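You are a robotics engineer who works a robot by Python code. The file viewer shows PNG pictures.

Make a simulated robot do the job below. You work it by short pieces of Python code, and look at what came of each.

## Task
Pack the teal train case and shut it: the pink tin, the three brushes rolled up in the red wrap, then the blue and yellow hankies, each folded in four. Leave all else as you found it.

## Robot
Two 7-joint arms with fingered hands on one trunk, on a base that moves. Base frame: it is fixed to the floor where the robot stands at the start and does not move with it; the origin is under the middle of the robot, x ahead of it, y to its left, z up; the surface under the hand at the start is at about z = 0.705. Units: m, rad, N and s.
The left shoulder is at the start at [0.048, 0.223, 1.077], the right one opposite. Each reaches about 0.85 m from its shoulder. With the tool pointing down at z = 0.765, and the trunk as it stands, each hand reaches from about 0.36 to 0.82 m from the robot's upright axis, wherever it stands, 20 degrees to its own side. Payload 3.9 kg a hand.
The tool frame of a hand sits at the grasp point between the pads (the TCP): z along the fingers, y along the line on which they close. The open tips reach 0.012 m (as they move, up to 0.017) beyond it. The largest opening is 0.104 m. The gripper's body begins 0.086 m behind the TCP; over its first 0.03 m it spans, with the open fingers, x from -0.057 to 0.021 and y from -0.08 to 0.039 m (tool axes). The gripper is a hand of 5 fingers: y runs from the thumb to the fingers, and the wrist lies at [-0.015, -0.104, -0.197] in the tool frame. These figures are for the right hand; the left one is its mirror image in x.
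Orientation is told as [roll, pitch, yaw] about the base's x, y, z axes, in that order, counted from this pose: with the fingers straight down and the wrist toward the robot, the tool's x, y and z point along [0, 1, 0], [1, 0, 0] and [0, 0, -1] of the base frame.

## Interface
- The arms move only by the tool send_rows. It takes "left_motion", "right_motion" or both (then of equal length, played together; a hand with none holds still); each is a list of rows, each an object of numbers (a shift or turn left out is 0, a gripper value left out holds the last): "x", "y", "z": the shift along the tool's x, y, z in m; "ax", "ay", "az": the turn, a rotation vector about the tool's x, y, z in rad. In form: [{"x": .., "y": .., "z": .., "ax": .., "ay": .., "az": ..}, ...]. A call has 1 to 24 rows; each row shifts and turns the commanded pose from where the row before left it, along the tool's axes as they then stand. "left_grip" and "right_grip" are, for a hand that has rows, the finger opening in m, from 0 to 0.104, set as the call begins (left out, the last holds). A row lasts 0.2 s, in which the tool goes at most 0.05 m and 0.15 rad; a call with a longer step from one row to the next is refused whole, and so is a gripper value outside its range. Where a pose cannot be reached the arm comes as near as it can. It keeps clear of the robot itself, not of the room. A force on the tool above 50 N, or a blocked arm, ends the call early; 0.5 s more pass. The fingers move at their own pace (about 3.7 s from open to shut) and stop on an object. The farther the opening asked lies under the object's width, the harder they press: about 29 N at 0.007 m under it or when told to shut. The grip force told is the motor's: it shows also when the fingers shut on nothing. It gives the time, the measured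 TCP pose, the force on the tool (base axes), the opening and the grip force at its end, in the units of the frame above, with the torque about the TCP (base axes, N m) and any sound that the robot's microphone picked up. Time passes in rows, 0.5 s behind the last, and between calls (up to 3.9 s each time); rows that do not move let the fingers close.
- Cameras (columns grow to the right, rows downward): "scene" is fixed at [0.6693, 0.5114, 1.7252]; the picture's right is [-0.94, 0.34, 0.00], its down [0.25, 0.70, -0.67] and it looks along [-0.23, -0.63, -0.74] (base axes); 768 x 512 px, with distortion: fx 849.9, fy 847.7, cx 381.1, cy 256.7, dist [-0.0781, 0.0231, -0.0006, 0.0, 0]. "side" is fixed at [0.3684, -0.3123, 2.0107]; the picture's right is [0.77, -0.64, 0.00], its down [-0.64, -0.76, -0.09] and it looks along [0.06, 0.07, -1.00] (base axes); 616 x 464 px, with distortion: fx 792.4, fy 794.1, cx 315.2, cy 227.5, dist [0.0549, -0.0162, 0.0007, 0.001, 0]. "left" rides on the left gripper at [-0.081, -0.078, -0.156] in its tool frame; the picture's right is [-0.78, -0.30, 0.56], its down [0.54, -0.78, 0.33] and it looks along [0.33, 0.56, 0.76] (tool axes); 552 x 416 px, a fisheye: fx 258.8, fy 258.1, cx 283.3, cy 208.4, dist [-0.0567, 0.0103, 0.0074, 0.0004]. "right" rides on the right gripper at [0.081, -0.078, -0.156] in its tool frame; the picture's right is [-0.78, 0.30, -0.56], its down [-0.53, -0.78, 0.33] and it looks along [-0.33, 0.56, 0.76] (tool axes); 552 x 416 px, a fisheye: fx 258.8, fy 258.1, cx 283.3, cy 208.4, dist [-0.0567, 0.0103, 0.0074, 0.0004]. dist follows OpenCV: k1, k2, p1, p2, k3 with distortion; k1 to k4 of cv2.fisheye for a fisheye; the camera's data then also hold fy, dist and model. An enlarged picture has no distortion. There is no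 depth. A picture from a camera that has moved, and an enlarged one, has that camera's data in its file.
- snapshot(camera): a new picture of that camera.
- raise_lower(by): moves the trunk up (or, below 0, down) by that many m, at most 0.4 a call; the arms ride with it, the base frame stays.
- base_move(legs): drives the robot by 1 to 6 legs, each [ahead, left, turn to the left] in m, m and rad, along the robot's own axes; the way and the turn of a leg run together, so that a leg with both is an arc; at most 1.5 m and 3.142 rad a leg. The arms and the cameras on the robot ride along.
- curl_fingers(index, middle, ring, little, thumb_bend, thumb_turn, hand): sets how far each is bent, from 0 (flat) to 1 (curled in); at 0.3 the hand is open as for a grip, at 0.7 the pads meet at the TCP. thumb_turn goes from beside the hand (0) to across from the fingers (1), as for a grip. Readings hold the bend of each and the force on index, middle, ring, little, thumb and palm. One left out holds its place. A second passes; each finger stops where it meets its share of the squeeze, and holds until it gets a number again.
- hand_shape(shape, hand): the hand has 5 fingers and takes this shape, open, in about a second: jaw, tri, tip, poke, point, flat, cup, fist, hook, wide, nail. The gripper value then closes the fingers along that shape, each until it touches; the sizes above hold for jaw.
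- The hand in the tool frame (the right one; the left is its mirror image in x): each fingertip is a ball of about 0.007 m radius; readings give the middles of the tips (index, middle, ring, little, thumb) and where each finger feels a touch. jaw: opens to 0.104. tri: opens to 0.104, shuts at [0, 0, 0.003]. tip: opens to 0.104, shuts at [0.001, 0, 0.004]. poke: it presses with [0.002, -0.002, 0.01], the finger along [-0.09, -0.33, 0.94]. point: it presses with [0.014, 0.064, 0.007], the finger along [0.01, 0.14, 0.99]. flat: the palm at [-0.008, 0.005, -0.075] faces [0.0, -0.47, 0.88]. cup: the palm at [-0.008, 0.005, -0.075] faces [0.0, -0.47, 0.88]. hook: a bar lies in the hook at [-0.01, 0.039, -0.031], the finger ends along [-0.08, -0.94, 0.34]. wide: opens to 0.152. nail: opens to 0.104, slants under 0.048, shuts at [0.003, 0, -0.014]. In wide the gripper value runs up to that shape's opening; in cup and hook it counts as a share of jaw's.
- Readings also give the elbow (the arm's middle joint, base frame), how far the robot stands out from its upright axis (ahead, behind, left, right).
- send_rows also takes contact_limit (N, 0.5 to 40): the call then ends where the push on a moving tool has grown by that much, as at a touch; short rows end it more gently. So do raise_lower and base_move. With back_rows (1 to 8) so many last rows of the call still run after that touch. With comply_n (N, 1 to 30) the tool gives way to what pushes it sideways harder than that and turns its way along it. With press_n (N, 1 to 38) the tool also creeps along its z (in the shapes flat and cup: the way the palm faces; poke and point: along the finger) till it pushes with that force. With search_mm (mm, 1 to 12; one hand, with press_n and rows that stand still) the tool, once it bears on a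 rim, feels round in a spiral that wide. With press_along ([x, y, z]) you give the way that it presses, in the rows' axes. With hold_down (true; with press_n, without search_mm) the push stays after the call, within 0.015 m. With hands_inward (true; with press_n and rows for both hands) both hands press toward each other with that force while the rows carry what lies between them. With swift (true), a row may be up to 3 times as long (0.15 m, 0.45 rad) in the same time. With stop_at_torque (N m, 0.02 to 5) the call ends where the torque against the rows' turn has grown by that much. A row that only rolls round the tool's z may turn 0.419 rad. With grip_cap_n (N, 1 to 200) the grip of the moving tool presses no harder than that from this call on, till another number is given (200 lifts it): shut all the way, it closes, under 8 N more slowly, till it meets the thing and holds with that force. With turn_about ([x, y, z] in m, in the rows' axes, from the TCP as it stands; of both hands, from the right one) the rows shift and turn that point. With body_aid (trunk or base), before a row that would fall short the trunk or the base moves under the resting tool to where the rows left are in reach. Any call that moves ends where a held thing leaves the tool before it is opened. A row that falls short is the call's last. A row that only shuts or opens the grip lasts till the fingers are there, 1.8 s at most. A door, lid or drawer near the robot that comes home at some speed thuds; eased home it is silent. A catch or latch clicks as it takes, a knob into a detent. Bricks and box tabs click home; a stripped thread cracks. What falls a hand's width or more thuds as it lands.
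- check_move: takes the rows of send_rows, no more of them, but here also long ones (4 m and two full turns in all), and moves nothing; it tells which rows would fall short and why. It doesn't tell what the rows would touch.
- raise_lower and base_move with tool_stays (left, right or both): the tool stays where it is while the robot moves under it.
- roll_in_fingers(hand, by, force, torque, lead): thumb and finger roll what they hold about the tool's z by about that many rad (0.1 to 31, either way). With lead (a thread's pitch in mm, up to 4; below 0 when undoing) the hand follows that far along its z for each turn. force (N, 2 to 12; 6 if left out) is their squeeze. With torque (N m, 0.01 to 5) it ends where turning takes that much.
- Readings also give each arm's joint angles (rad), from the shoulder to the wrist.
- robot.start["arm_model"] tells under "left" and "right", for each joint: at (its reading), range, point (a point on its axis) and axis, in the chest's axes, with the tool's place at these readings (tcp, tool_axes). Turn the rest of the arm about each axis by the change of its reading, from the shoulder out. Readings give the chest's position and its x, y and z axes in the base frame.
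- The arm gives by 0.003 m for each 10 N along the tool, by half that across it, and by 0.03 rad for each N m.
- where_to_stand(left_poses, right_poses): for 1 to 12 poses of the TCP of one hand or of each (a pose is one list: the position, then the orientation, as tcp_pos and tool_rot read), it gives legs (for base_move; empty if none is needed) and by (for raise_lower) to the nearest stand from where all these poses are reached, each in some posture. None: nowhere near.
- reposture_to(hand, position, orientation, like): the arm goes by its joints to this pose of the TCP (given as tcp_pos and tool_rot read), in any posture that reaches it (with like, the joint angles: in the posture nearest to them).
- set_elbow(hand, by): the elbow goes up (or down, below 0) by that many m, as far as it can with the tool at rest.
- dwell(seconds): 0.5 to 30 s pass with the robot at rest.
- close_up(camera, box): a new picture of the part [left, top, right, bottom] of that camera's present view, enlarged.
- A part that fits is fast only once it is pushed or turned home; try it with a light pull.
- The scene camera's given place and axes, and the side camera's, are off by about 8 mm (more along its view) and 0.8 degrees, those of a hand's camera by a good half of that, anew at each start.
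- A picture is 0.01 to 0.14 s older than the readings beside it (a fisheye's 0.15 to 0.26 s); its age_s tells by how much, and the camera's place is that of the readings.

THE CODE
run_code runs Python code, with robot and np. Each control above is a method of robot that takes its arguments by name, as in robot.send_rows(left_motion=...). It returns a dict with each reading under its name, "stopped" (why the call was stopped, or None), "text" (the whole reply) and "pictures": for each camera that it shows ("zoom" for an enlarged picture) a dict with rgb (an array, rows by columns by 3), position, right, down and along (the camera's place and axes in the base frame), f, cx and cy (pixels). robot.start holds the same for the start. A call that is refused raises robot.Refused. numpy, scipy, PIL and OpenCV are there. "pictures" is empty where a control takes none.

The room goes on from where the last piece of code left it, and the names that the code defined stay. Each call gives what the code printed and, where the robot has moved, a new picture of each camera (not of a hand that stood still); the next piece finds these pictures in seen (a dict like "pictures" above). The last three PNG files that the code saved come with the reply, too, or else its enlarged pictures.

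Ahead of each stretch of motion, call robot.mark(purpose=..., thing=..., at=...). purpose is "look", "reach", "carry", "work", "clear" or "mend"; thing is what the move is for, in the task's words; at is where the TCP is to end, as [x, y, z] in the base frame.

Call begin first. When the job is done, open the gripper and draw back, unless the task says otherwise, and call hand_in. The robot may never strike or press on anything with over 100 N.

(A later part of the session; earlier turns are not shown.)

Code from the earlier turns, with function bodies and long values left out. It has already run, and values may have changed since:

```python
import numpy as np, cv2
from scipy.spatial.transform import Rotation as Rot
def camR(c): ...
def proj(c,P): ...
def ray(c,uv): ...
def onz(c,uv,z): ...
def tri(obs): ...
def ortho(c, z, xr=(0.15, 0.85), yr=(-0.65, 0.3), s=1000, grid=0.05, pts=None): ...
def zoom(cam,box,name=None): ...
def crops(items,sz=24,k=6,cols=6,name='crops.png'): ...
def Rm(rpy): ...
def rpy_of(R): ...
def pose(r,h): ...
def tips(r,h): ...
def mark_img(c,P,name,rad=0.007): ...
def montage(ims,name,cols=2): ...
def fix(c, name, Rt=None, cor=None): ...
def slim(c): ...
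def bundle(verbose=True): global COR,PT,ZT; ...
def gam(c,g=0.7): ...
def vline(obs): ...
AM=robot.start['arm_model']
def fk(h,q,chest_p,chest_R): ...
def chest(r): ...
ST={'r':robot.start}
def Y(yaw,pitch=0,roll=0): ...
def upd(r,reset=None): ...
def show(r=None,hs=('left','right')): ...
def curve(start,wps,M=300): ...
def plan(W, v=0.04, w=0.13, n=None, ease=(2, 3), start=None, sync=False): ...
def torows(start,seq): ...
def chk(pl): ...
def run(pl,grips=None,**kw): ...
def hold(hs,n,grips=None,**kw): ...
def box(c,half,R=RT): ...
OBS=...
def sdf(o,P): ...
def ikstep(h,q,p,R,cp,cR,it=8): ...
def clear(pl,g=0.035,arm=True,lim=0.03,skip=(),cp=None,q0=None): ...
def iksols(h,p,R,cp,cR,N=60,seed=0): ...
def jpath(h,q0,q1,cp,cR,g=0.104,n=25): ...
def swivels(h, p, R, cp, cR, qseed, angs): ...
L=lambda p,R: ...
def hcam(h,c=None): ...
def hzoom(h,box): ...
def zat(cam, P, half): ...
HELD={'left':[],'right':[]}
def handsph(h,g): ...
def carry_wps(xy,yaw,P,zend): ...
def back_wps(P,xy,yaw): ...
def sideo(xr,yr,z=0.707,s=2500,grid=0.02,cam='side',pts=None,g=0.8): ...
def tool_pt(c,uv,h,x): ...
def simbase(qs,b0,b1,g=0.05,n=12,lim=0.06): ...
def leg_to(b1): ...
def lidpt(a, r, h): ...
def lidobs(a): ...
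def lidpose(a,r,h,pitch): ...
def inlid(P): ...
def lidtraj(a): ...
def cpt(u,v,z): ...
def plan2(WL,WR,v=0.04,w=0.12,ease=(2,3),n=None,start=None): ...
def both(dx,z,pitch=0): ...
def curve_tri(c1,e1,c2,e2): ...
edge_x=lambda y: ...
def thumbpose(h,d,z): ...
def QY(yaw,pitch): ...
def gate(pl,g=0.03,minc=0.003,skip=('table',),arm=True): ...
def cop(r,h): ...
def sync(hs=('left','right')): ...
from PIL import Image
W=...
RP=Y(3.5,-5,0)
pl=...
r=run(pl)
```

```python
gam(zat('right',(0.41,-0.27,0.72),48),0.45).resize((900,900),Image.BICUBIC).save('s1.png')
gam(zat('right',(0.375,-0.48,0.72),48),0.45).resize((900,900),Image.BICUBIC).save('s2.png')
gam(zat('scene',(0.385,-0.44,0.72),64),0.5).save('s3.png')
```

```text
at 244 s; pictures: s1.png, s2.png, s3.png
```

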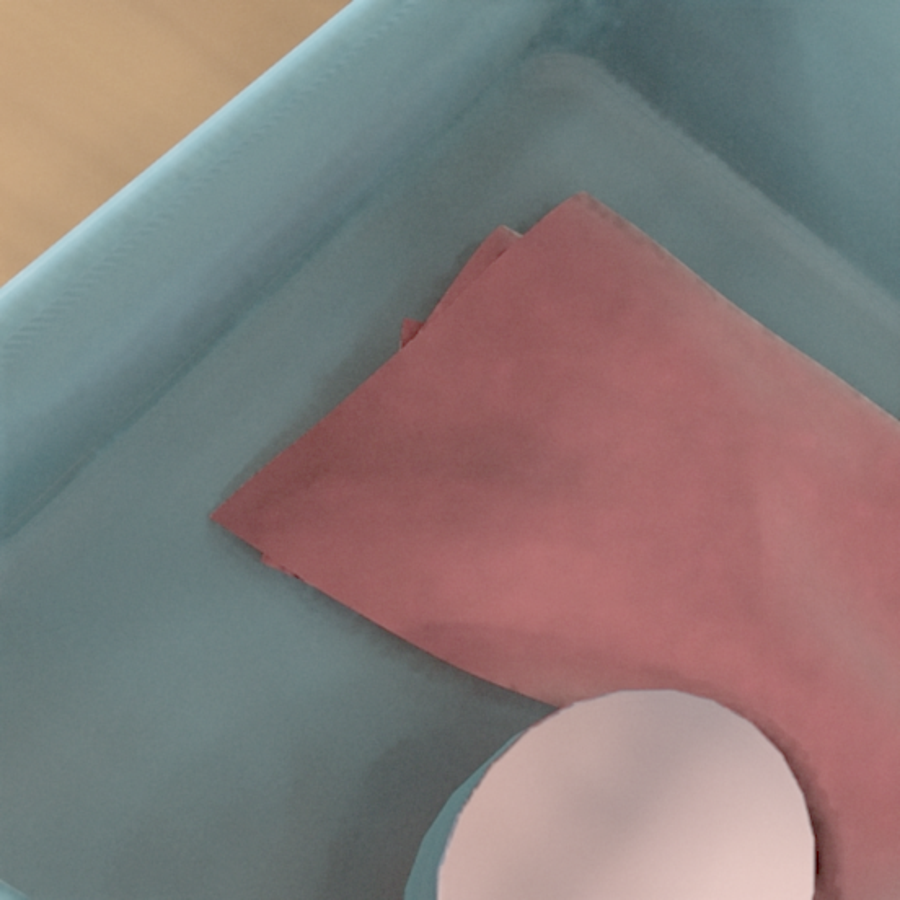

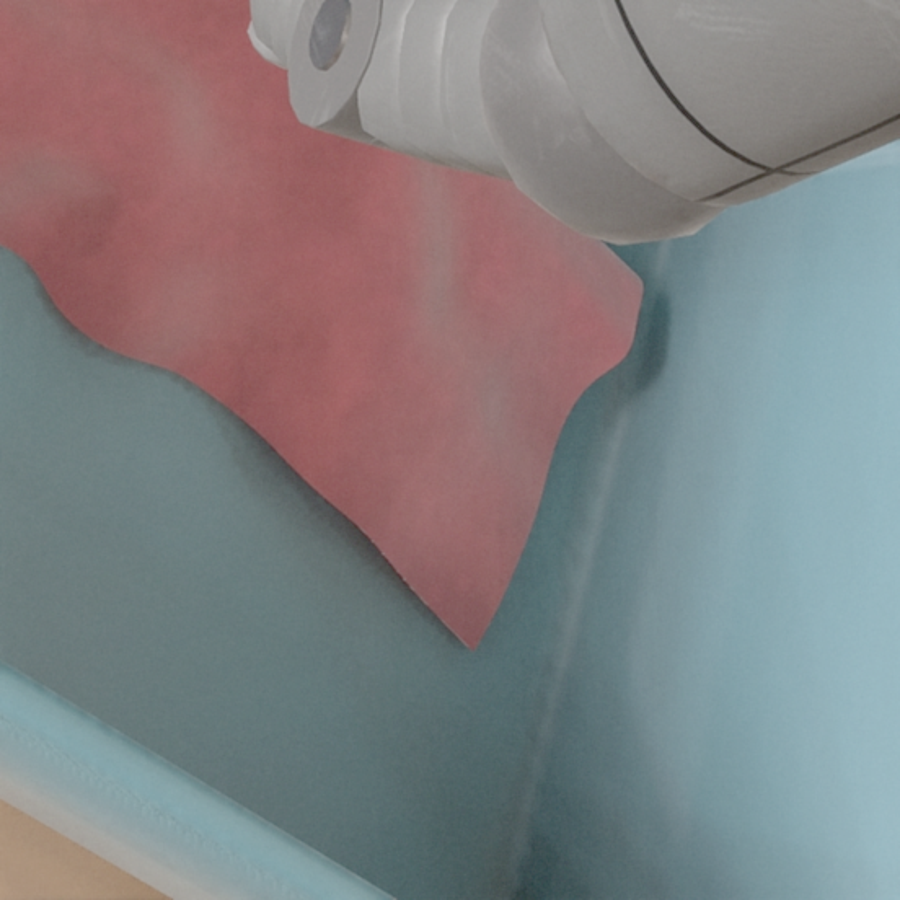

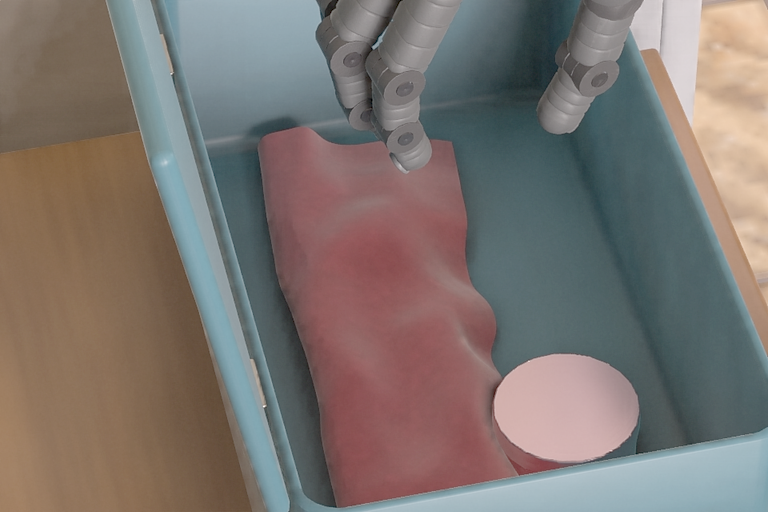

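```python
sideo((0.58,0.84),(-0.14,0.12),0.715,s=3800,g=0.55).save('s1.png')
sideo((0.58,0.84),(-0.14,0.12),0.715,s=3800,g=0.55,cam='scene').save('s2.png')
gam(zat('right',(0.72,-0.0,0.72),46),0.45).resize((1000,1000),Image.BICUBIC).save('s3.png')
```

```text
at 244 s; pictures: s1.png, s2.png, s3.png
```

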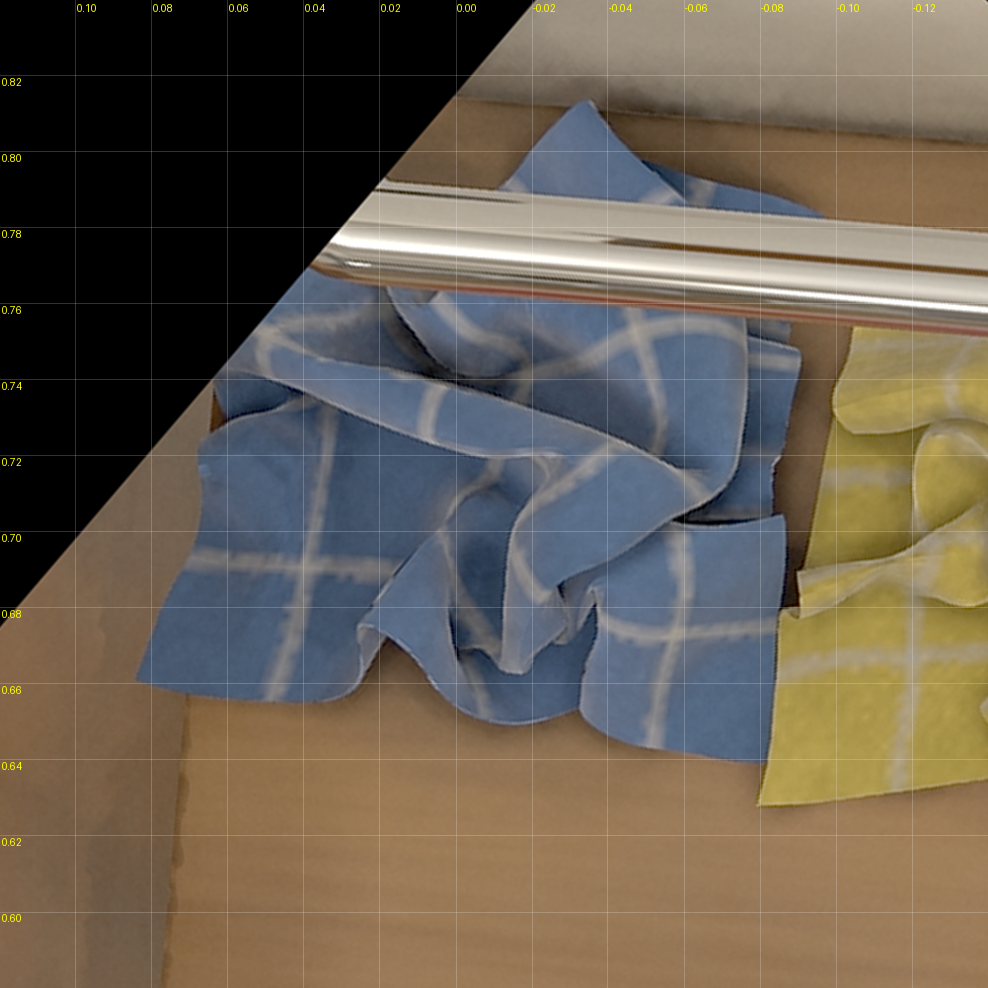

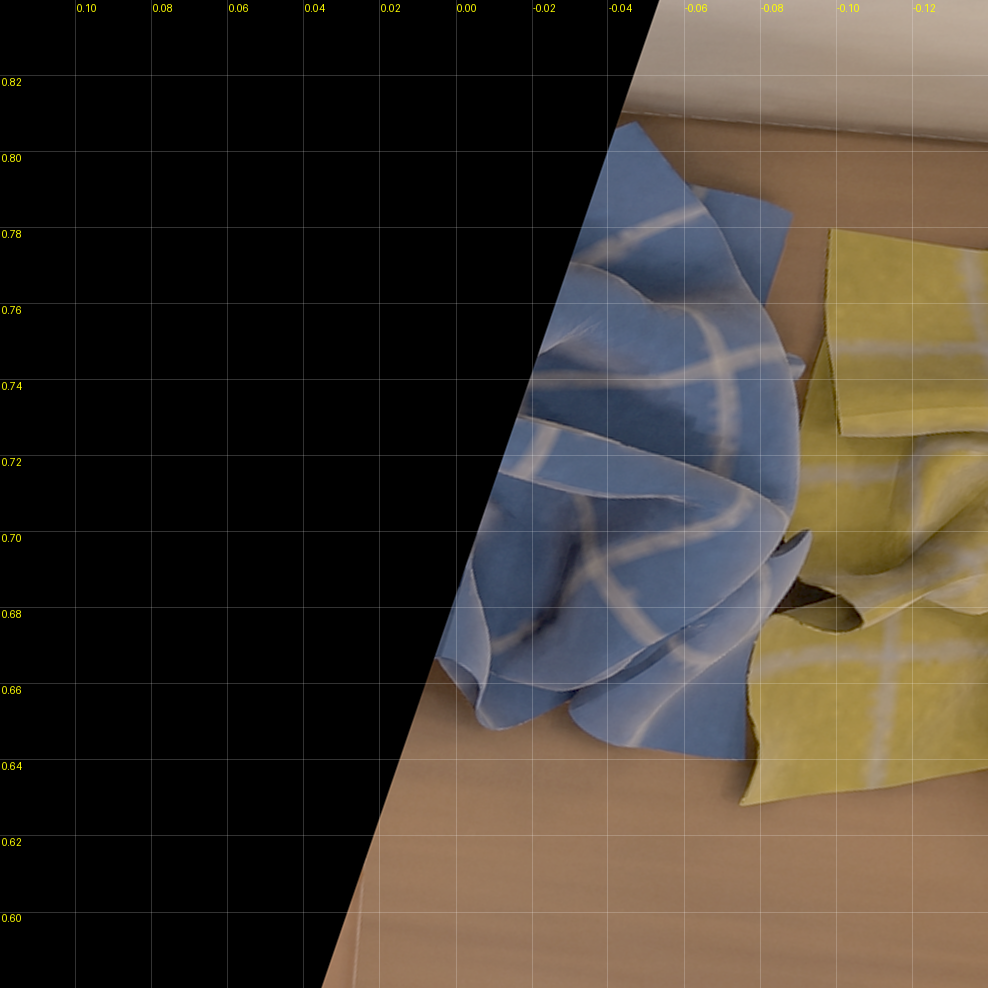

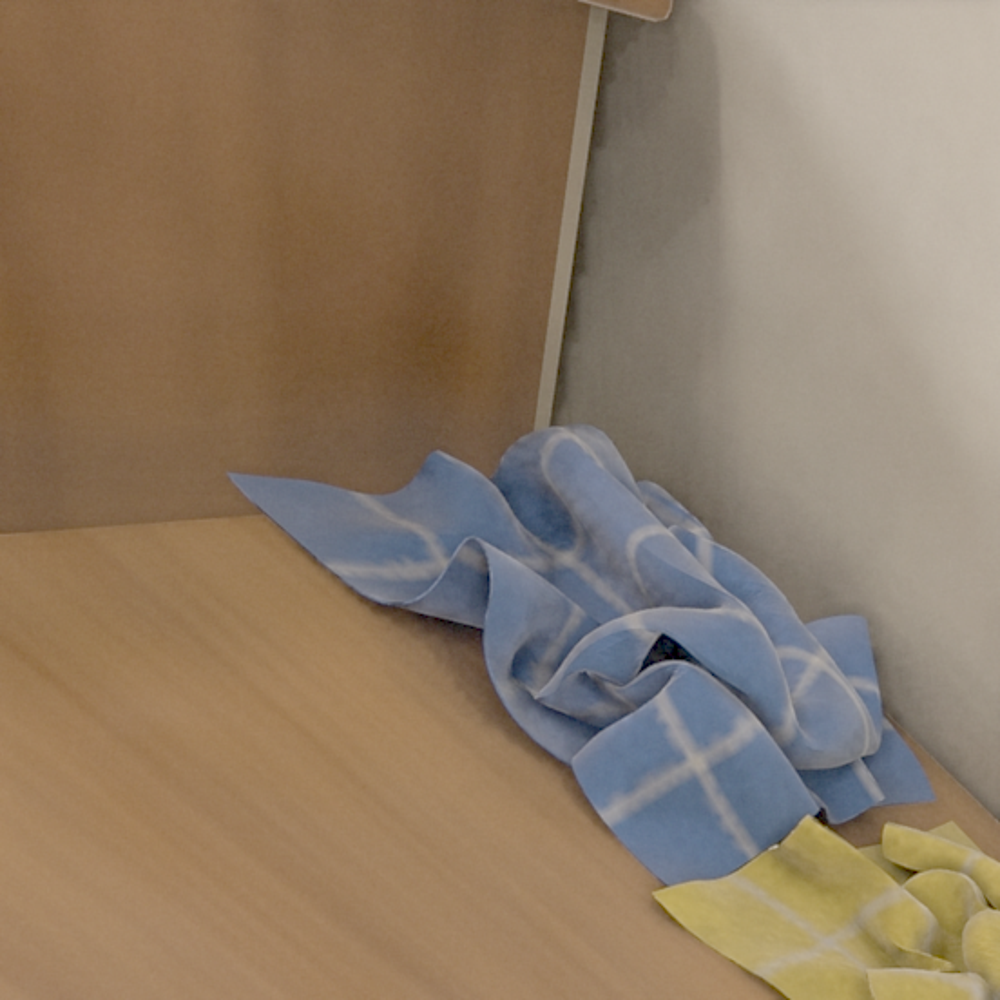

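```python
sideo((0.58,0.84),(-0.31,-0.05),0.715,s=3800,g=0.7).save('s1.png')
sideo((0.58,0.84),(-0.31,-0.05),0.715,s=3800,g=0.7,cam='scene').save('s2.png')
gam(zat('left',(0.70,-0.05,0.72),50),0.5).resize((1000,1000),Image.BICUBIC).save('s3.png')
```

```text
at 244 s; pictures: s1.png, s2.png, s3.png
```

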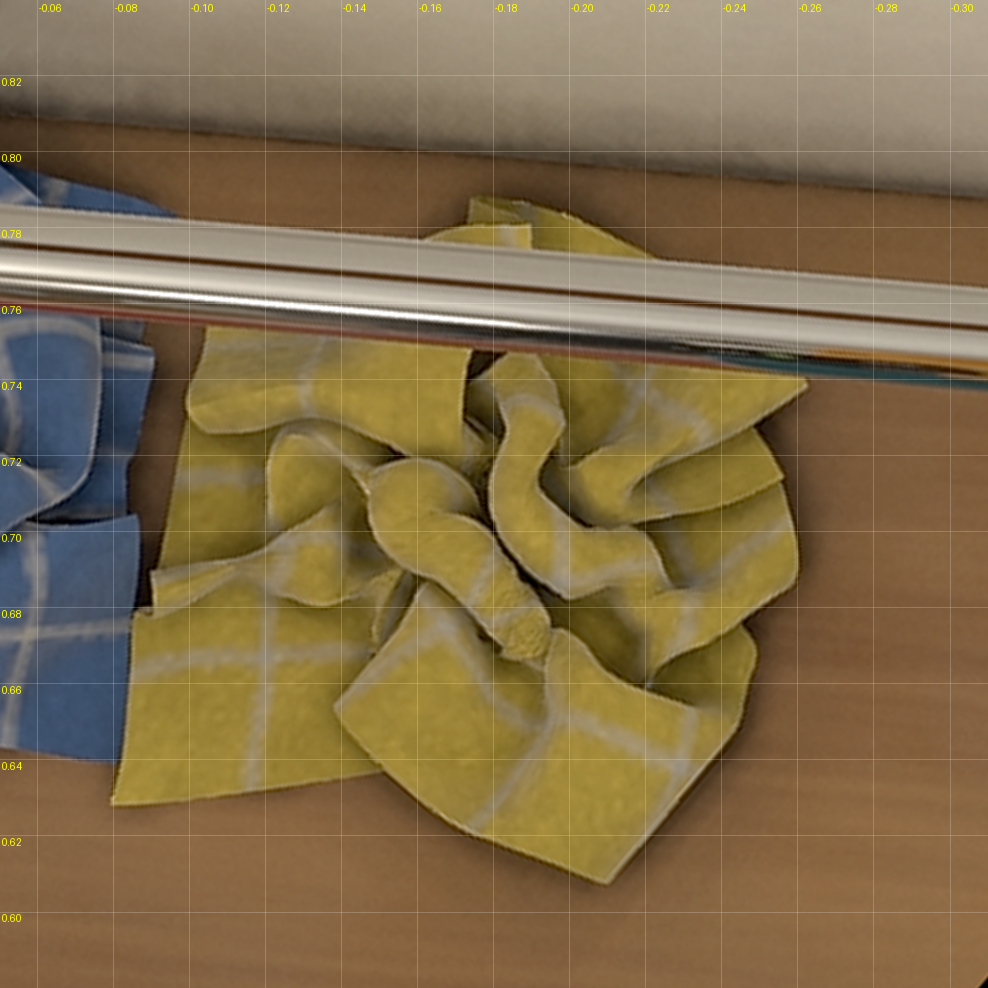

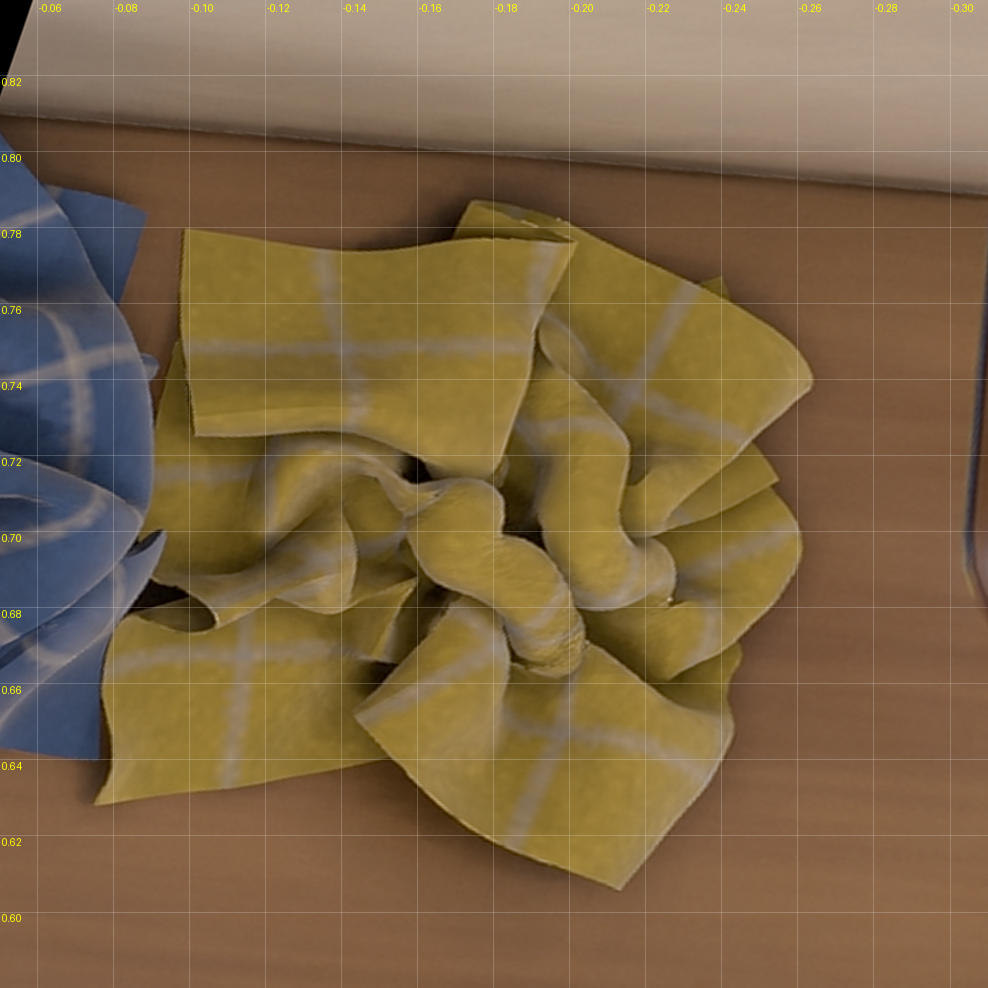

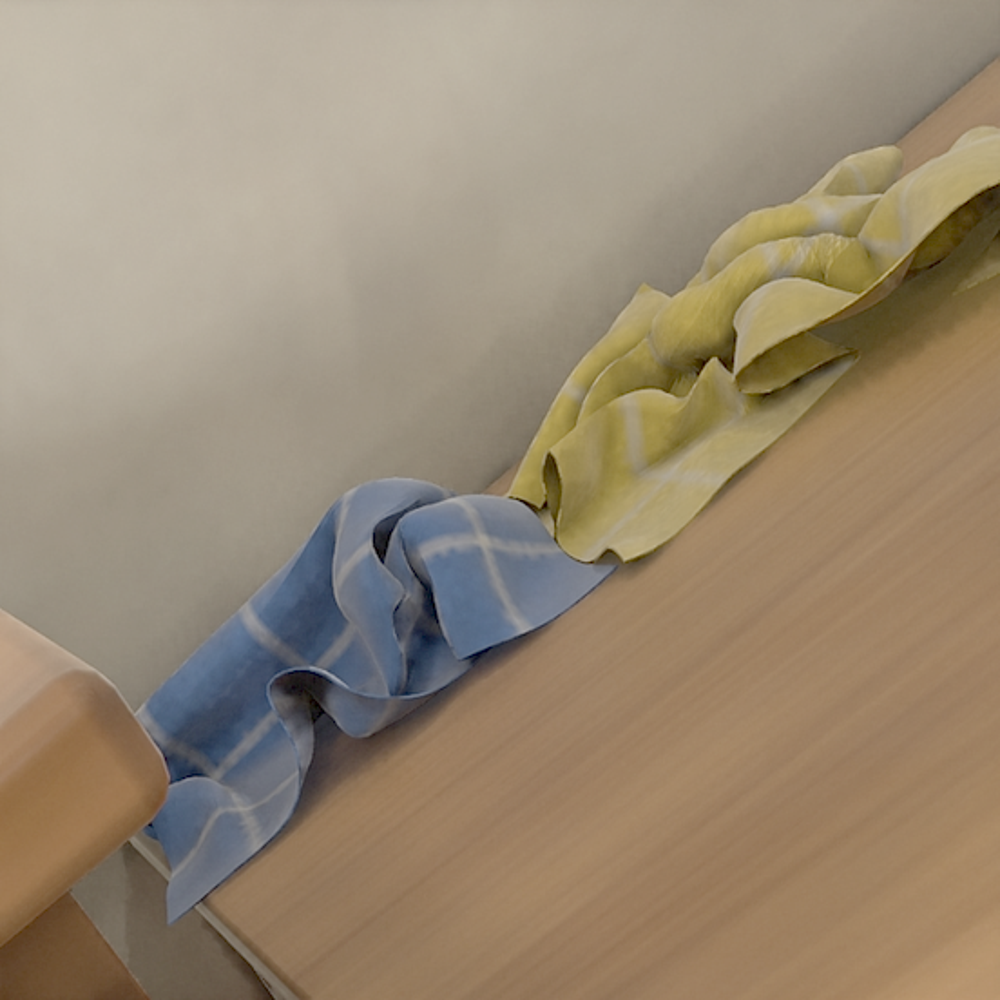

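```python
def chest_at(b1):
    b0=ST['r']['robot x, y, heading'];cp,cR=chest(ST['r']);Q=Rot.from_euler('z',b1[2]-b0[2]).as_matrix()
    return np.r_[b1[:2],0]+Q@(cp-np.r_[b0[:2],0]),Q@cR,(lambda P,R:(np.r_[b1[:2],0]+Q@(P-np.r_[b0[:2],0]),Q@R))
def sim(pl,cp,cR,q0,g=0.03,skip=('table','hank'),lim=0.015,tag=''):
    qs={};allS={};msg=[]
    for h,s in pl.items():
        names,A,rad=handsph(h,g);best={};q=q0[h];allS[h]=[];emax=0;rg=np.array(AM[h]['range']);mm=(9,0);dq=0
        for i,(p,R) in enumerate(s):
            qp=np.array(q);q,e=ikstep(h,q,p,R,cp,cR,it=12);J,_,_=fk(h,q,cp,cR);emax=max(emax,e);dq=max(dq,np.abs(q-qp).max())
            m=np.minimum(q-rg[:,0],rg[:,1]-q);mm=min(mm,(round(float(m.min()),2),int(m.argmin())+1))
            P=np.r_[p+A@R.T,[J[5]+(J[3]-J[5])*t for t in(0.2,0.4,0.6,0.8,1)],[(J[1]+J[3])/2]];N=list(names)+['fore']*4+['elbow','upper'];rr=np.r_[rad,[0.048]*4,0.062,0.058]
            allS[h].append((P,rr))
            for on,o in OBS.items():
                if on in skip: continue
                d=sdf(o,P)-rr;j=int(d.argmin())
                if d[j]<best.get(on,(lim,))[0]: best[on]=(round(float(d[j]),3),N[j],i)
        qs[h]=q;print(tag,h[0],len(s),best,'ik %.3f'%emax,'marg',mm,'dq %.2f'%dq,'elb',J[3].round(2),'q',q.round(2))
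    if len(pl)==2:
        m=[(np.linalg.norm(a[0][:,None]-b[0][None],axis=2)-a[1][:,None]-b[1][None]).min() for a,b in zip(allS['left'],allS['right'])]
        print(tag,'arm-arm',round(min(m),3),int(np.argmin(m)))
    return {**q0,**qs}
def last(pl): return {h:s[-1] for h,s in pl.items()}
sync()
qn={h:ST['r'][h+'_joint angles'] for h in ('left','right')}
pA=plan2([((0.235,0.20,0.87),Y(-10,-18)),((0.27,0.15,0.93),Y(-10,-8))],[((0.385,-0.21,0.90),Y(8,-9)),((0.43,-0.10,0.86),Y(10,-10))])
qA=sim(pA,*chest(ST['r']),qn,g=0.05,tag='A')
for B in [(-0.075,-0.07,-0.07),(-0.06,-0.06,-0.05)]:
    print('--',B);cp_,cR_,ride=chest_at(B);st={h:ride(*pA[h][-1]) for h in pA}
    p1=plan({'right':[((0.62,-0.065,0.78),Y(10,-8)),((0.648,-0.06,0.718),Y(10,-5,-6)),((0.55,-0.10,0.718),Y(10,-5,-4)),((0.44,-0.145,0.718),Y(12,-5,0))]},start=st);q=sim(p1,cp_,cR_,qA,tag='drag R');st.update(last(p1))
    p2=plan({'left':[((0.50,0.04,0.88),Y(-8,-5)),((0.59,0.02,0.76),Y(-5,-4)),((0.59,0.02,0.718),Y(-5,-4)),((0.455,0.04,0.718),Y(-15,-4))]},start=st);q=sim(p2,cp_,cR_,q,tag='drag L');st.update(last(p2))
    p3=plan2([((0.37,0.05,0.718),Y(-15,-5)),((0.30,0.06,0.718),Y(-15,-6))],[((0.355,-0.148,0.718),Y(10,-5)),((0.28,-0.155,0.718),Y(10,-6))],start=st);q=sim(p3,cp_,cR_,q,tag='both');st.update(last(p3))
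    p4=plan2([((0.36,0.055,0.76),Y(-17,-2)),((0.42,0.04,0.718),Y(-18,0)),((0.45,0.04,0.80),Y(-18,-5)),((0.50,0.035,0.88),Y(-18,-15)),((0.36,0.047,0.735),Y(-18,-20))],[((0.345,-0.15,0.76),Y(8,-2)),((0.404,-0.155,0.718),Y(8,0)),((0.434,-0.155,0.80),Y(8,-5)),((0.484,-0.16,0.88),Y(8,-15)),((0.344,-0.148,0.735),Y(8,-20))],start=st);q=sim(p4,cp_,cR_,q,tag='F1');st.update(last(p4))
```

```text
A l 9 {} ik 0.026 marg (0.0, 4) dq 0.27 elb [0.01 0.44 1.  ] q [ 0.87  1.25 -0.48  2.43  0.99 -1.45  0.89]
A r 9 {} ik 0.000 marg (0.62, 4) dq 0.10 elb [ 0.16 -0.4   1.  ] q [ 1.46  0.27 -1.37  1.55  0.64 -1.24  1.04]
A arm-arm 0.134 8
-- (-0.075, -0.07, -0.07)
drag R r 13 {'cL': (0.013, 'flange', 12)} ik 0.000 marg (0.12, 2) dq 0.54 elb [ 0.21 -0.46  0.96] q [ 1.28  0.53 -1.6   1.81  0.46 -1.11  1.25]
drag L l 16 {'chest': (-0.012, 'fore', 12), 'carc': (0.01, 'fore', 11)} ik 0.000 marg (0.11, 4) dq 0.17 elb [0.17 0.33 0.88] q [ 0.81  0.7  -0.97  1.9   0.43 -1.2   0.82]
both l 7 {'chest': (-0.007, 'wrist', 0)} ik 0.000 marg (0.11, 4) dq 0.11 elb [0.09 0.39 0.88] q [ 0.49  0.93 -1.01  2.41  0.12 -1.31  1.09]
both r 7 {'cL': (-0.0, 'palm', 3), 'cF': (-0.0, 'palm', 3), 'frame': (0.01, 'elbow', 6)} ik 0.000 marg (0.19, 4) dq 0.11 elb [ 0.17 -0.49  0.92] q [ 1.12  0.65 -1.71  2.33  0.14 -1.49  1.52]
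both arm-arm 0.01 0
F1 l 16 {'chest': (-0.009, 'palm', 2), 'carc': (0.014, 'palm', 13)} ik 0.000 marg (0.11, 4) dq 0.15 elb [0.08 0.39 0.87] q [ 0.44  0.9  -0.94  2.31 -0.07 -1.07  1.07]
F1 r 16 {'frame': (0.011, 'elbow', 0), 'cF': (-0.001, 'palm', 14), 'cL': (-0.0, 'palm', 14)} ik 0.000 marg (0.19, 4) dq 0.14 elb [ 0.17 -0.49  0.92] q [ 1.1   0.62 -1.69  2.22 -0.11 -1.42  1.55]
F1 arm-arm 0.011 4
-- (-0.06, -0.06, -0.05)
drag R r 13 {'cL': (0.013, 'flange', 12)} ik 0.000 marg (0.36, 2) dq 0.31 elb [ 0.21 -0.46  0.94] q [ 1.19  0.59 -1.5   1.89  0.42 -1.16  1.21]
drag L l 16 {'chest': (-0.014, 'fore', 12), 'carc': (0.009, 'fore', 11)} ik 0.000 marg (0.11, 4) dq 0.17 elb [0.19 0.34 0.87] q [ 0.82  0.67 -1.01  1.93  0.4  -1.23  0.86]
both l 7 {'chest': (-0.007, 'wrist', 0)} ik 0.000 marg (0.09, 4) dq 0.11 elb [0.1  0.4  0.87] q [ 0.51  0.88 -1.08  2.43  0.08 -1.36  1.1 ]
both r 7 {'cL': (-0.0, 'palm', 3), 'cF': (-0.0, 'palm', 3), 'frame': (0.011, 'elbow', 6)} ik 0.000 marg (0.12, 4) dq 0.11 elb [ 0.16 -0.49  0.91] q [ 1.    0.71 -1.63  2.39  0.08 -1.51  1.46]
both arm-arm 0.01 0
F1 l 16 {'chest': (-0.009, 'palm', 2), 'carc': (0.014, 'palm', 13)} ik 0.000 marg (0.09, 4) dq 0.16 elb [0.1  0.39 0.87] q [ 0.47  0.86 -1.    2.33 -0.11 -1.11  1.08]
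F1 r 16 {'frame': (0.012, 'elbow', 0), 'cF': (-0.001, 'palm', 14), 'cL': (-0.0, 'palm', 14)} ik 0.000 marg (0.13, 4) dq 0.15 elb [ 0.16 -0.49  0.9 ] q [ 0.98  0.69 -1.61  2.29 -0.17 -1.44  1.49]
F1 arm-arm 0.011 4
at 244 s; pictures: none, as the robot has not moved
```

```python
pA=plan2([((0.262,0.19,0.87),Y(-12,-28)),((0.31,0.15,0.925),Y(-15,-28))],[((0.385,-0.21,0.90),Y(8,-9)),((0.42,-0.13,0.86),Y(10,-10))])
qA=sim(pA,*chest(ST['r']),qn,g=0.05,tag='A')
for B in [(-0.06,-0.04,-0.07),(-0.05,-0.05,-0.1)]:
    print('--',B);cp_,cR_,ride=chest_at(B);st={h:ride(*pA[h][-1]) for h in pA};print({h:st[h][0] for h in st})
    p1=plan({'right':[((0.62,-0.065,0.78),Y(10,-8)),((0.648,-0.06,0.718),Y(10,-5,-6)),((0.55,-0.10,0.718),Y(10,-5,-4)),((0.40,-0.135,0.718),Y(5,-5,0))]},start=st);q=sim(p1,cp_,cR_,qA,g=0.004,tag='drag R');st.update(last(p1))
    p2=plan({'left':[((0.50,0.05,0.88),Y(-10,-12)),((0.56,0.02,0.76),Y(-5,-4)),((0.56,0.02,0.718),Y(-5,-4)),((0.42,0.03,0.718),Y(-10,-4))]},start=st);q=sim(p2,cp_,cR_,q,g=0.004,tag='drag L');st.update(last(p2))
    p3=plan2([((0.36,0.045,0.718),Y(-14,-5)),((0.305,0.06,0.718),Y(-14,-6))],[((0.335,-0.143,0.718),Y(6,-5)),((0.285,-0.155,0.718),Y(8,-6))],start=st);q=sim(p3,cp_,cR_,q,g=0.004,tag='both');st.update(last(p3))
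    p4=plan2([((0.36,0.03,0.77),Y(-25,-2)),((0.48,-0.03,0.78),Y(-70,0)),((0.53,-0.06,0.74),Y(-95,0)),((0.53,-0.06,0.718),Y(-95,0))],[((0.29,-0.14,0.76),Y(15,-2)),((0.30,-0.08,0.77),Y(60,0)),((0.305,-0.04,0.74),Y(85,0)),((0.305,-0.04,0.718),Y(85,0))],start=st);q=sim(p4,cp_,cR_,q,g=0.056,tag='toF1');st.update(last(p4))
    p5=plan2([((0.532,-0.04,0.80),Y(-95,0)),((0.538,0.03,0.87),Y(-95,0)),((0.526,-0.11,0.735),Y(-95,10))],[((0.307,-0.02,0.80),Y(85,0)),((0.313,0.05,0.87),Y(85,0)),((0.301,-0.09,0.735),Y(85,-10))],start=st);q=sim(p5,cp_,cR_,q,g=0.004,tag='F1');st.update(last(p5))
```

```text
A l 8 {} ik 0.002 marg (0.0, 4) dq 0.22 elb [-0.04  0.46  1.05] q [ 0.85  1.49 -0.79  2.44  0.49 -0.85  1.15]
A r 8 {} ik 0.000 marg (0.62, 4) dq 0.10 elb [ 0.14 -0.43  1.  ] q [ 1.45  0.37 -1.36  1.64  0.65 -1.24  1.04]
A arm-arm 0.167 7
-- (-0.06, -0.04, -0.07)
{'left': array([0.4203, 0.1993, 0.925 ]), 'right': array([ 0.5359, -0.0785,  0.86  ])}
drag R r 14 {} ik 0.000 marg (0.36, 2) dq 0.32 elb [ 0.2  -0.45  0.93] q [ 1.14  0.6  -1.51  2.02  0.32 -1.34  1.36]
drag L l 15 {'chest': (-0.01, 'fore', 10), 'carc': (0.011, 'fore', 10)} ik 0.000 marg (0.09, 4) dq 0.20 elb [0.2  0.35 0.87] q [ 0.85  0.64 -1.14  2.04  0.28 -1.38  1.1 ]
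both l 6 {'chest': (0.004, 'palm', 2)} ik 0.000 marg (0.1, 4) dq 0.10 elb [0.14 0.4  0.88] q [ 0.65  0.85 -1.22  2.41  0.06 -1.43  1.21]
both r 6 {'cL': (0.003, 'palm', 5), 'cF': (0.002, 'palm', 5)} ik 0.000 marg (0.13, 4) dq 0.10 elb [ 0.15 -0.49  0.91] q [ 1.01  0.76 -1.62  2.38  0.09 -1.48  1.46]
both arm-arm -0.025 0
toF1 l 16 {'chest': (0.005, 'palm', 1)} ik 0.000 marg (0.11, 4) dq 0.21 elb [0.3  0.21 0.94] q [ 1.26  0.21 -1.16  0.85  1.63 -1.2  -1.15]
toF1 r 16 {'cF': (0.004, 'palm', 0), 'cL': (0.004, 'palm', 0)} ik 0.000 marg (0.1, 4) dq 0.17 elb [ 0.24 -0.43  0.99] q [ 1.4   0.52 -1.75  1.92  1.29 -0.72 -0.14]
toF1 arm-arm 0.029 0
F1 l 12 {} ik 0.000 marg (0.43, 2) dq 0.08 elb [0.31 0.15 0.97] q [ 1.37  0.03 -1.26  0.75  1.52 -1.24 -0.99]
F1 r 12 {'frame': (0.006, 'elbow', 11), 'rwall': (0.015, 'elbow', 11), 'cF': (0.013, 'flange', 11), 'cL': (0.013, 'flange', 11)} ik 0.000 marg (0.49, 4) dq 0.13 elb [ 0.18 -0.5   0.98] q [ 1.33  0.77 -1.68  2.    1.53 -0.58 -0.49]
F1 arm-arm 0.104 0
-- (-0.05, -0.05, -0.1)
{'left': array([0.4373, 0.1747, 0.925 ]), 'right': array([ 0.5445, -0.1063,  0.86  ])}
drag R r 14 {} ik 0.000 marg (0.31, 2) dq 0.32 elb [ 0.2  -0.45  0.92] q [ 1.14  0.54 -1.53  2.02  0.31 -1.36  1.37]
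drag L l 14 {'chest': (-0.01, 'fore', 9), 'carc': (0.011, 'fore', 9)} ik 0.000 marg (0.09, 4) dq 0.21 elb [0.21 0.35 0.88] q [ 0.81  0.72 -1.12  2.1   0.27 -1.39  1.13]
both l 6 {'chest': (0.004, 'palm', 2)} ik 0.000 marg (0.05, 4) dq 0.10 elb [0.15 0.4  0.89] q [ 0.59  0.92 -1.21  2.46  0.03 -1.42  1.25]
both r 6 {'cL': (0.003, 'palm', 5), 'cF': (0.002, 'palm', 5)} ik 0.000 marg (0.13, 4) dq 0.10 elb [ 0.16 -0.49  0.91] q [ 1.02  0.69 -1.65  2.38  0.09 -1.51  1.47]
both arm-arm -0.025 0
toF1 l 16 {'chest': (0.005, 'palm', 1)} ik 0.000 marg (0.06, 4) dq 0.20 elb [0.31 0.22 0.94] q [ 1.23  0.32 -1.16  1.    1.62 -1.18 -1.08]
toF1 r 16 {'cF': (0.004, 'palm', 0), 'cL': (0.004, 'palm', 0)} ik 0.000 marg (0.1, 4) dq 0.17 elb [ 0.25 -0.43  0.98] q [ 1.41  0.46 -1.76  1.92  1.26 -0.72 -0.1 ]
toF1 arm-arm 0.029 0
F1 l 12 {} ik 0.000 marg (0.55, 2) dq 0.08 elb [0.33 0.17 0.96] q [ 1.34  0.15 -1.27  0.92  1.5  -1.23 -0.9 ]
F1 r 12 {'frame': (0.002, 'elbow', 11), 'rwall': (0.011, 'elbow', 11), 'cF': (0.013, 'flange', 11), 'cL': (0.013, 'flange', 11)} ik 0.000 marg (0.49, 4) dq 0.12 elb [ 0.19 -0.5   0.98] q [ 1.35  0.72 -1.71  2.01  1.47 -0.57 -0.43]
F1 arm-arm 0.104 0
at 244 s; pictures: none, as the robot has not moved
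```

```python
pA=plan2([((0.262,0.19,0.875),Y(-12,-28)),((0.315,0.14,0.935),Y(-18,-28))],[((0.385,-0.22,0.90),Y(8,-14)),((0.43,-0.125,0.86),Y(10,-22))])
qA=sim(pA,*chest(ST['r']),qn,g=0.056,tag='A')
B=(-0.055,-0.04,-0.07)
simbase(qA,ST['r']['robot x, y, heading'],B,g=0.056)
assert 'every row is in reach' in chk(pA)['text']
robot.mark(purpose='reach',thing='blue hanky',at=[0.68,-0.06,0.735])
r=run(pA,{'left':0.056,'right':0.056});show()
r=upd(robot.base_move(legs=[leg_to(B)]),['left','right']);show()
```

```text
A l 8 {} ik 0.005 marg (0.0, 4) dq 0.23 elb [-0.03  0.46  1.05] q [ 0.86  1.45 -0.75  2.41  0.59 -0.84  1.05]
A r 8 {} ik 0.000 marg (0.58, 4) dq 0.10 elb [ 0.13 -0.44  0.98] q [ 1.37  0.4  -1.37  1.72  0.36 -1.16  1.16]
A arm-arm 0.161 7
{('left', 'chest'): (0.046, 'tip', 0.36)} {'left': (array([0.431, 0.189, 0.935]), array([0.076, 0.499, 1.046])), 'right': (array([ 0.551, -0.073,  0.86 ]), array([ 0.26 , -0.395,  0.978]))}
every row is in reach
left fingertips at the last pose, as now bent (base frame): [[0.354, 0.121, 0.954], [0.359, 0.137, 0.954], [0.363, 0.152, 0.958], [0.361, 0.169, 0.97], [0.276, 0.153, 0.91]]
right fingertips at the last pose, as now bent (base frame): [[0.457, -0.114, 0.867], [0.46, -0.13, 0.867], [0.462, -0.147, 0.871], [0.461, -0.162, 0.882], [0.404, -0.129, 0.845]]
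t 245.7 stopped None base [-0.1751, -0.0796, -0.09] chest [-0.1665, -0.081, 1.0805]
left [0.315 0.14  0.935] [ -0.3 -28.  -17.9] err [0. 0. 0.] F [0.1, 0.1, -0.1] w 0.0556 g 0.1 ff [0.0, 0.0, 0.0, 0.0, 0.0, 0.0] elbow [-0.036, 0.455, 1.05] q [0.845, 1.468, -0.735, 2.417, 0.595, -0.822, 1.052]
right [ 0.4296 -0.1243  0.8594] [ -0.3 -21.8  10.5] err [-0.4  0.7 -0.6] F [1.6, -0.7, 0.4] w 0.0543 g 0.2 ff [0.1, 0.1, 0.0, 0.0, 0.1, 0.0] elbow [0.133, -0.443, 0.976] q [1.365, 0.394, -1.363, 1.724, 0.363, -1.166, 1.148]
t 247.7 stopped None base [-0.056, -0.0448, -0.071] chest [-0.0456, -0.0418, 1.0805]
left [0.4301 0.1912 0.9351] [ -0.2 -27.8 -16.6] err [0. 0. 0.] F [0.0, 0.1, 0.2] w 0.0558 g 0.1 ff [0.0, 0.0, 0.0, 0.0, 0.1, 0.1] elbow [0.072, 0.498, 1.049] q [0.848, 1.464, -0.735, 2.417, 0.602, -0.827, 1.045]
right [ 0.5517 -0.0702  0.8595] [ -0.2 -22.1  11.9] err [0. 0. 0.] F [1.9, -0.5, 0.7] w 0.0543 g 0.1 ff [0.0, 0.0, 0.1, 0.0, 0.0, 0.1] elbow [0.263, -0.396, 0.975] q [1.361, 0.396, -1.363, 1.726, 0.354, -1.164, 1.154]
at 248 s; pictures: scene, right, left, side
```

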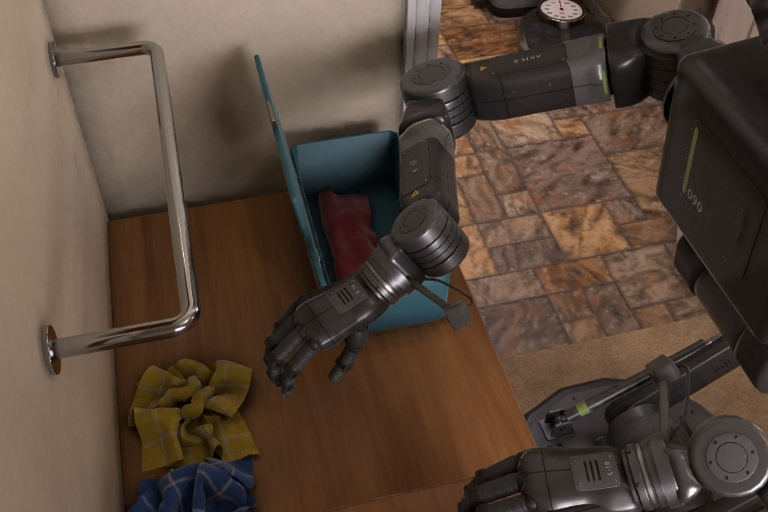

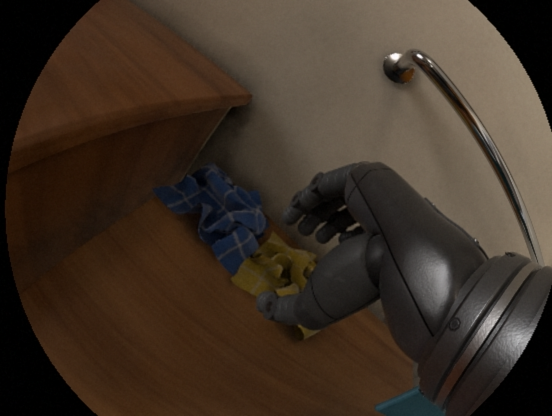

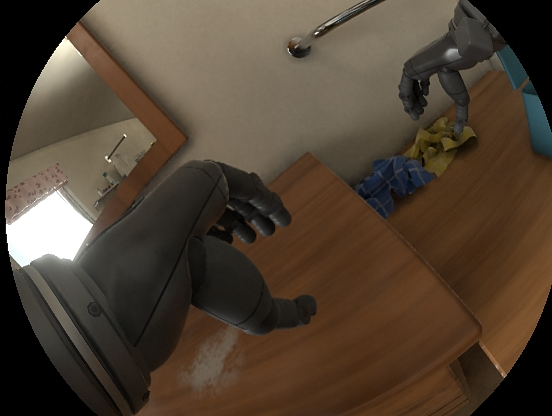

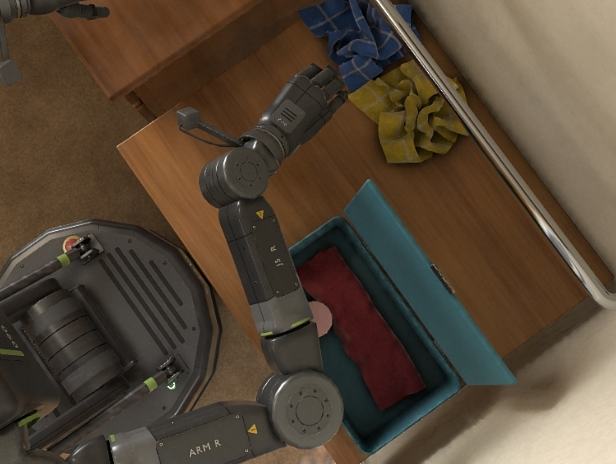

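```python
sideo((0.60,0.80),(-0.14,0.10),0.708,s=4000,g=0.5,cam='right').save('s1.png')
gam(zat('right',(0.67,-0.04,0.715),46),0.45).resize((1000,1000),Image.BICUBIC).save('s2.png')
print(np.array(ST['r']['right_fingertips']))
```

```text
[[ 0.0058  0.0354  0.0037]
 [-0.0104  0.0354  0.0042]
 [-0.0285  0.0352 -0.0003]
 [-0.0428  0.037  -0.0122]
 [ 0.     -0.036   0.0032]]
at 248 s; pictures: s1.png, s2.png
```

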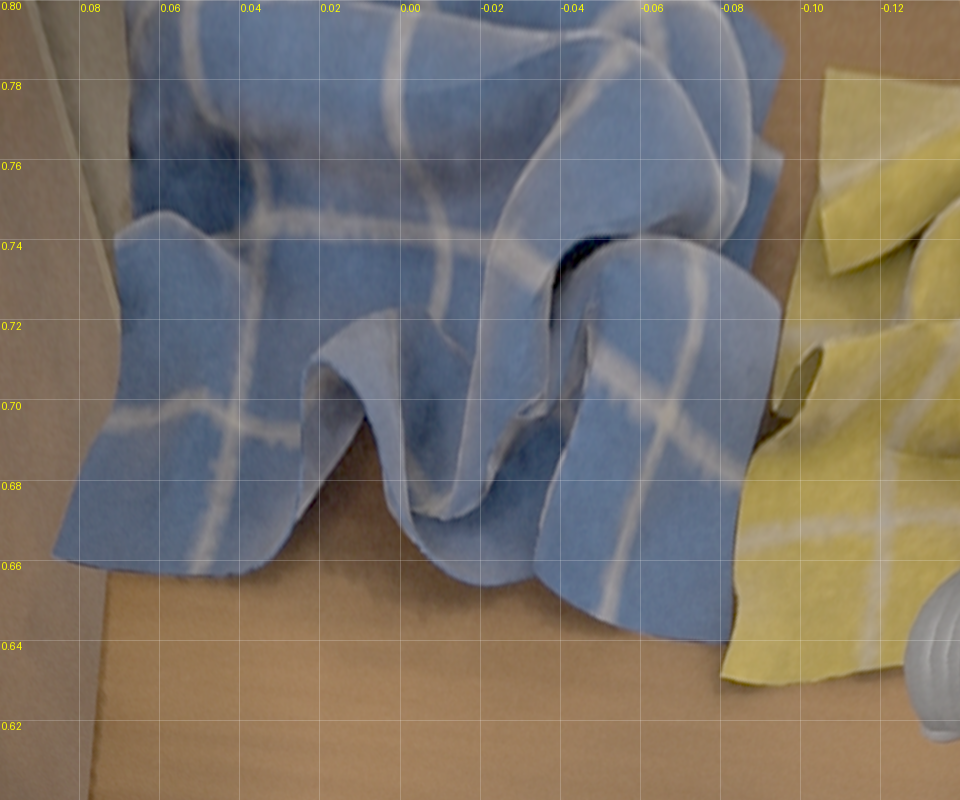

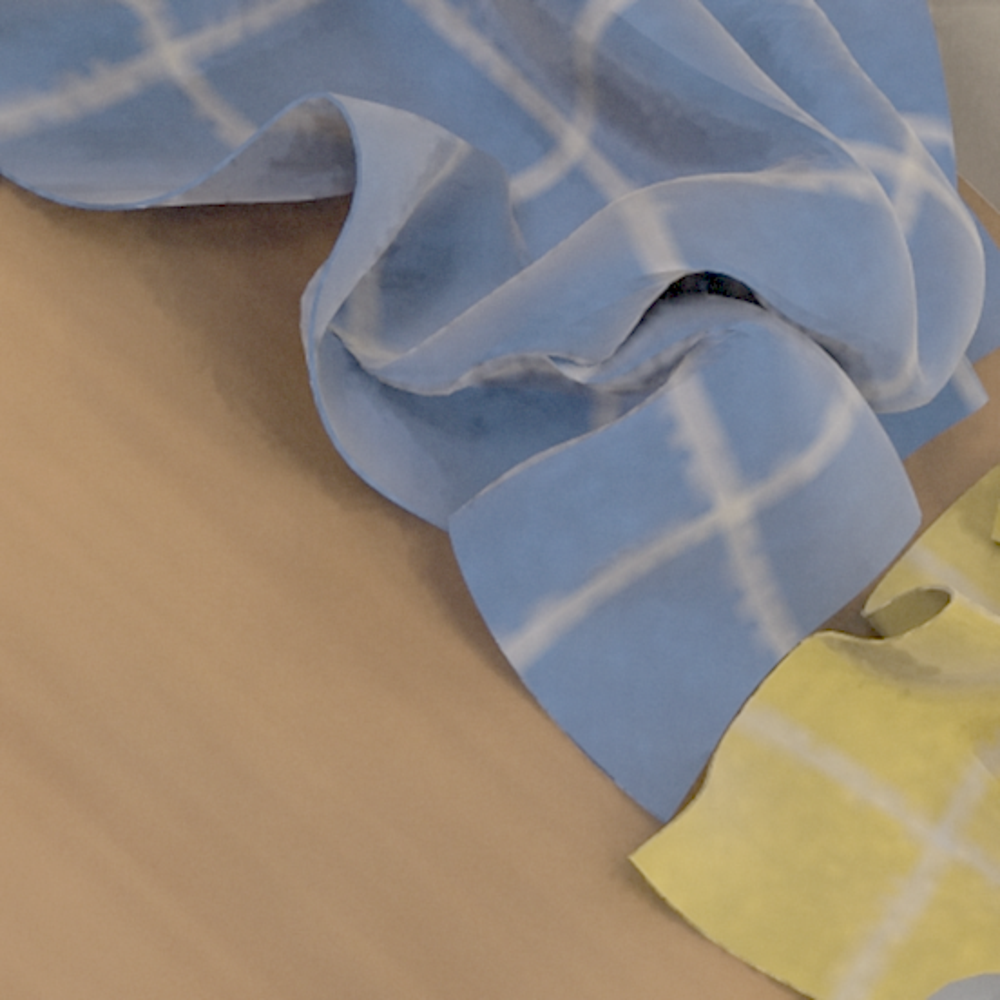

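```python
THB={'right':np.array([0,-0.036,0.0032]),'left':np.array([0,-0.036,0.0032])}
def atthumb(h,P,R): return (np.array(P,float)-R@THB[h],R)
Ra=Y(14,-30)
pl=plan({'right':[atthumb('right',(0.62,-0.067,0.765),Y(13,-28)),atthumb('right',(0.649,-0.066,0.738),Ra),atthumb('right',(0.649,-0.066,0.722),Ra)]},v=0.03,ease=(2,3))
q=gate(pl,0.056,skip=('table','hank'))
r=run(pl);show(hs=('right',));print(tips(r,'right').round(3))
pl=plan({'right':[atthumb('right',(0.649,-0.066,0.708),Ra)]},v=0.004,ease=(0,0))
r=run(pl,contact_limit=2.5);show(hs=('right',));print(tips(r,'right').round(3))
gam(zat('right',(0.66,-0.06,0.715),70),0.5).save('s1.png')
```

```text
right 9 rows {('cL', 'fore'): (0.019, 8)} ('ikerr 0.000', 'elbow', array([ 0.268, -0.305,  0.927]), 'q', array([ 1.22,  0.12, -1.38,  0.93,  0.03, -0.52,  1.23]))
every row is in reach
right fingertips at the last pose, as now bent (base frame): [[0.708, -0.045, 0.757], [0.712, -0.062, 0.757], [0.714, -0.079, 0.76], [0.714, -0.094, 0.772], [0.649, -0.066, 0.722]]
t 249.9 stopped None base [-0.056, -0.0448, -0.071] chest [-0.0451, -0.0413, 1.0809]
right [ 0.678  -0.0589  0.7418] [  0.3 -30.   13.8] err [ 0.3 -0.1 -1. ] F [2.3, -0.8, 1.2] w 0.0543 g 0.0 ff [0.1, 0.1, 0.0, 0.0, 0.1, 0.0] elbow [0.266, -0.307, 0.925] q [1.213, 0.119, -1.365, 0.934, 0.021, -0.52, 1.223]
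[[ 0.708 -0.045  0.756]
 [ 0.712 -0.061  0.756]
 [ 0.714 -0.079  0.76 ]
 [ 0.714 -0.094  0.771]
 [ 0.649 -0.066  0.721]]
STOPPED stopped in row 4 (right hand): the force on the tool changed by as much as was asked; the commanded pose now lies on the row's line, as far along as the tool got
t 251.4 stopped stopped in row 4 (right hand): the force on the tool changed by as much as was asked; the commanded pose now lies on the row's line, as far along as the tool got base [-0.056, -0.0448, -0.071] chest [-0.0451, -0.0413, 1.0809]
right [ 0.6781 -0.0586  0.7348] [  0.3 -29.9  13.8] err [0. 0. 0.] F [2.8, -0.5, 1.5] w 0.0539 g 0.0 ff [0.0, 0.0, 0.0, 0.0, 0.0, 0.1] elbow [0.265, -0.303, 0.921] q [1.199, 0.108, -1.354, 0.909, 0.002, -0.506, 1.225]
[[ 0.708 -0.045  0.749]
 [ 0.712 -0.061  0.749]
 [ 0.714 -0.079  0.752]
 [ 0.714 -0.094  0.764]
 [ 0.65  -0.066  0.714]]
at 251 s; pictures: scene, right, side, s1.png
```

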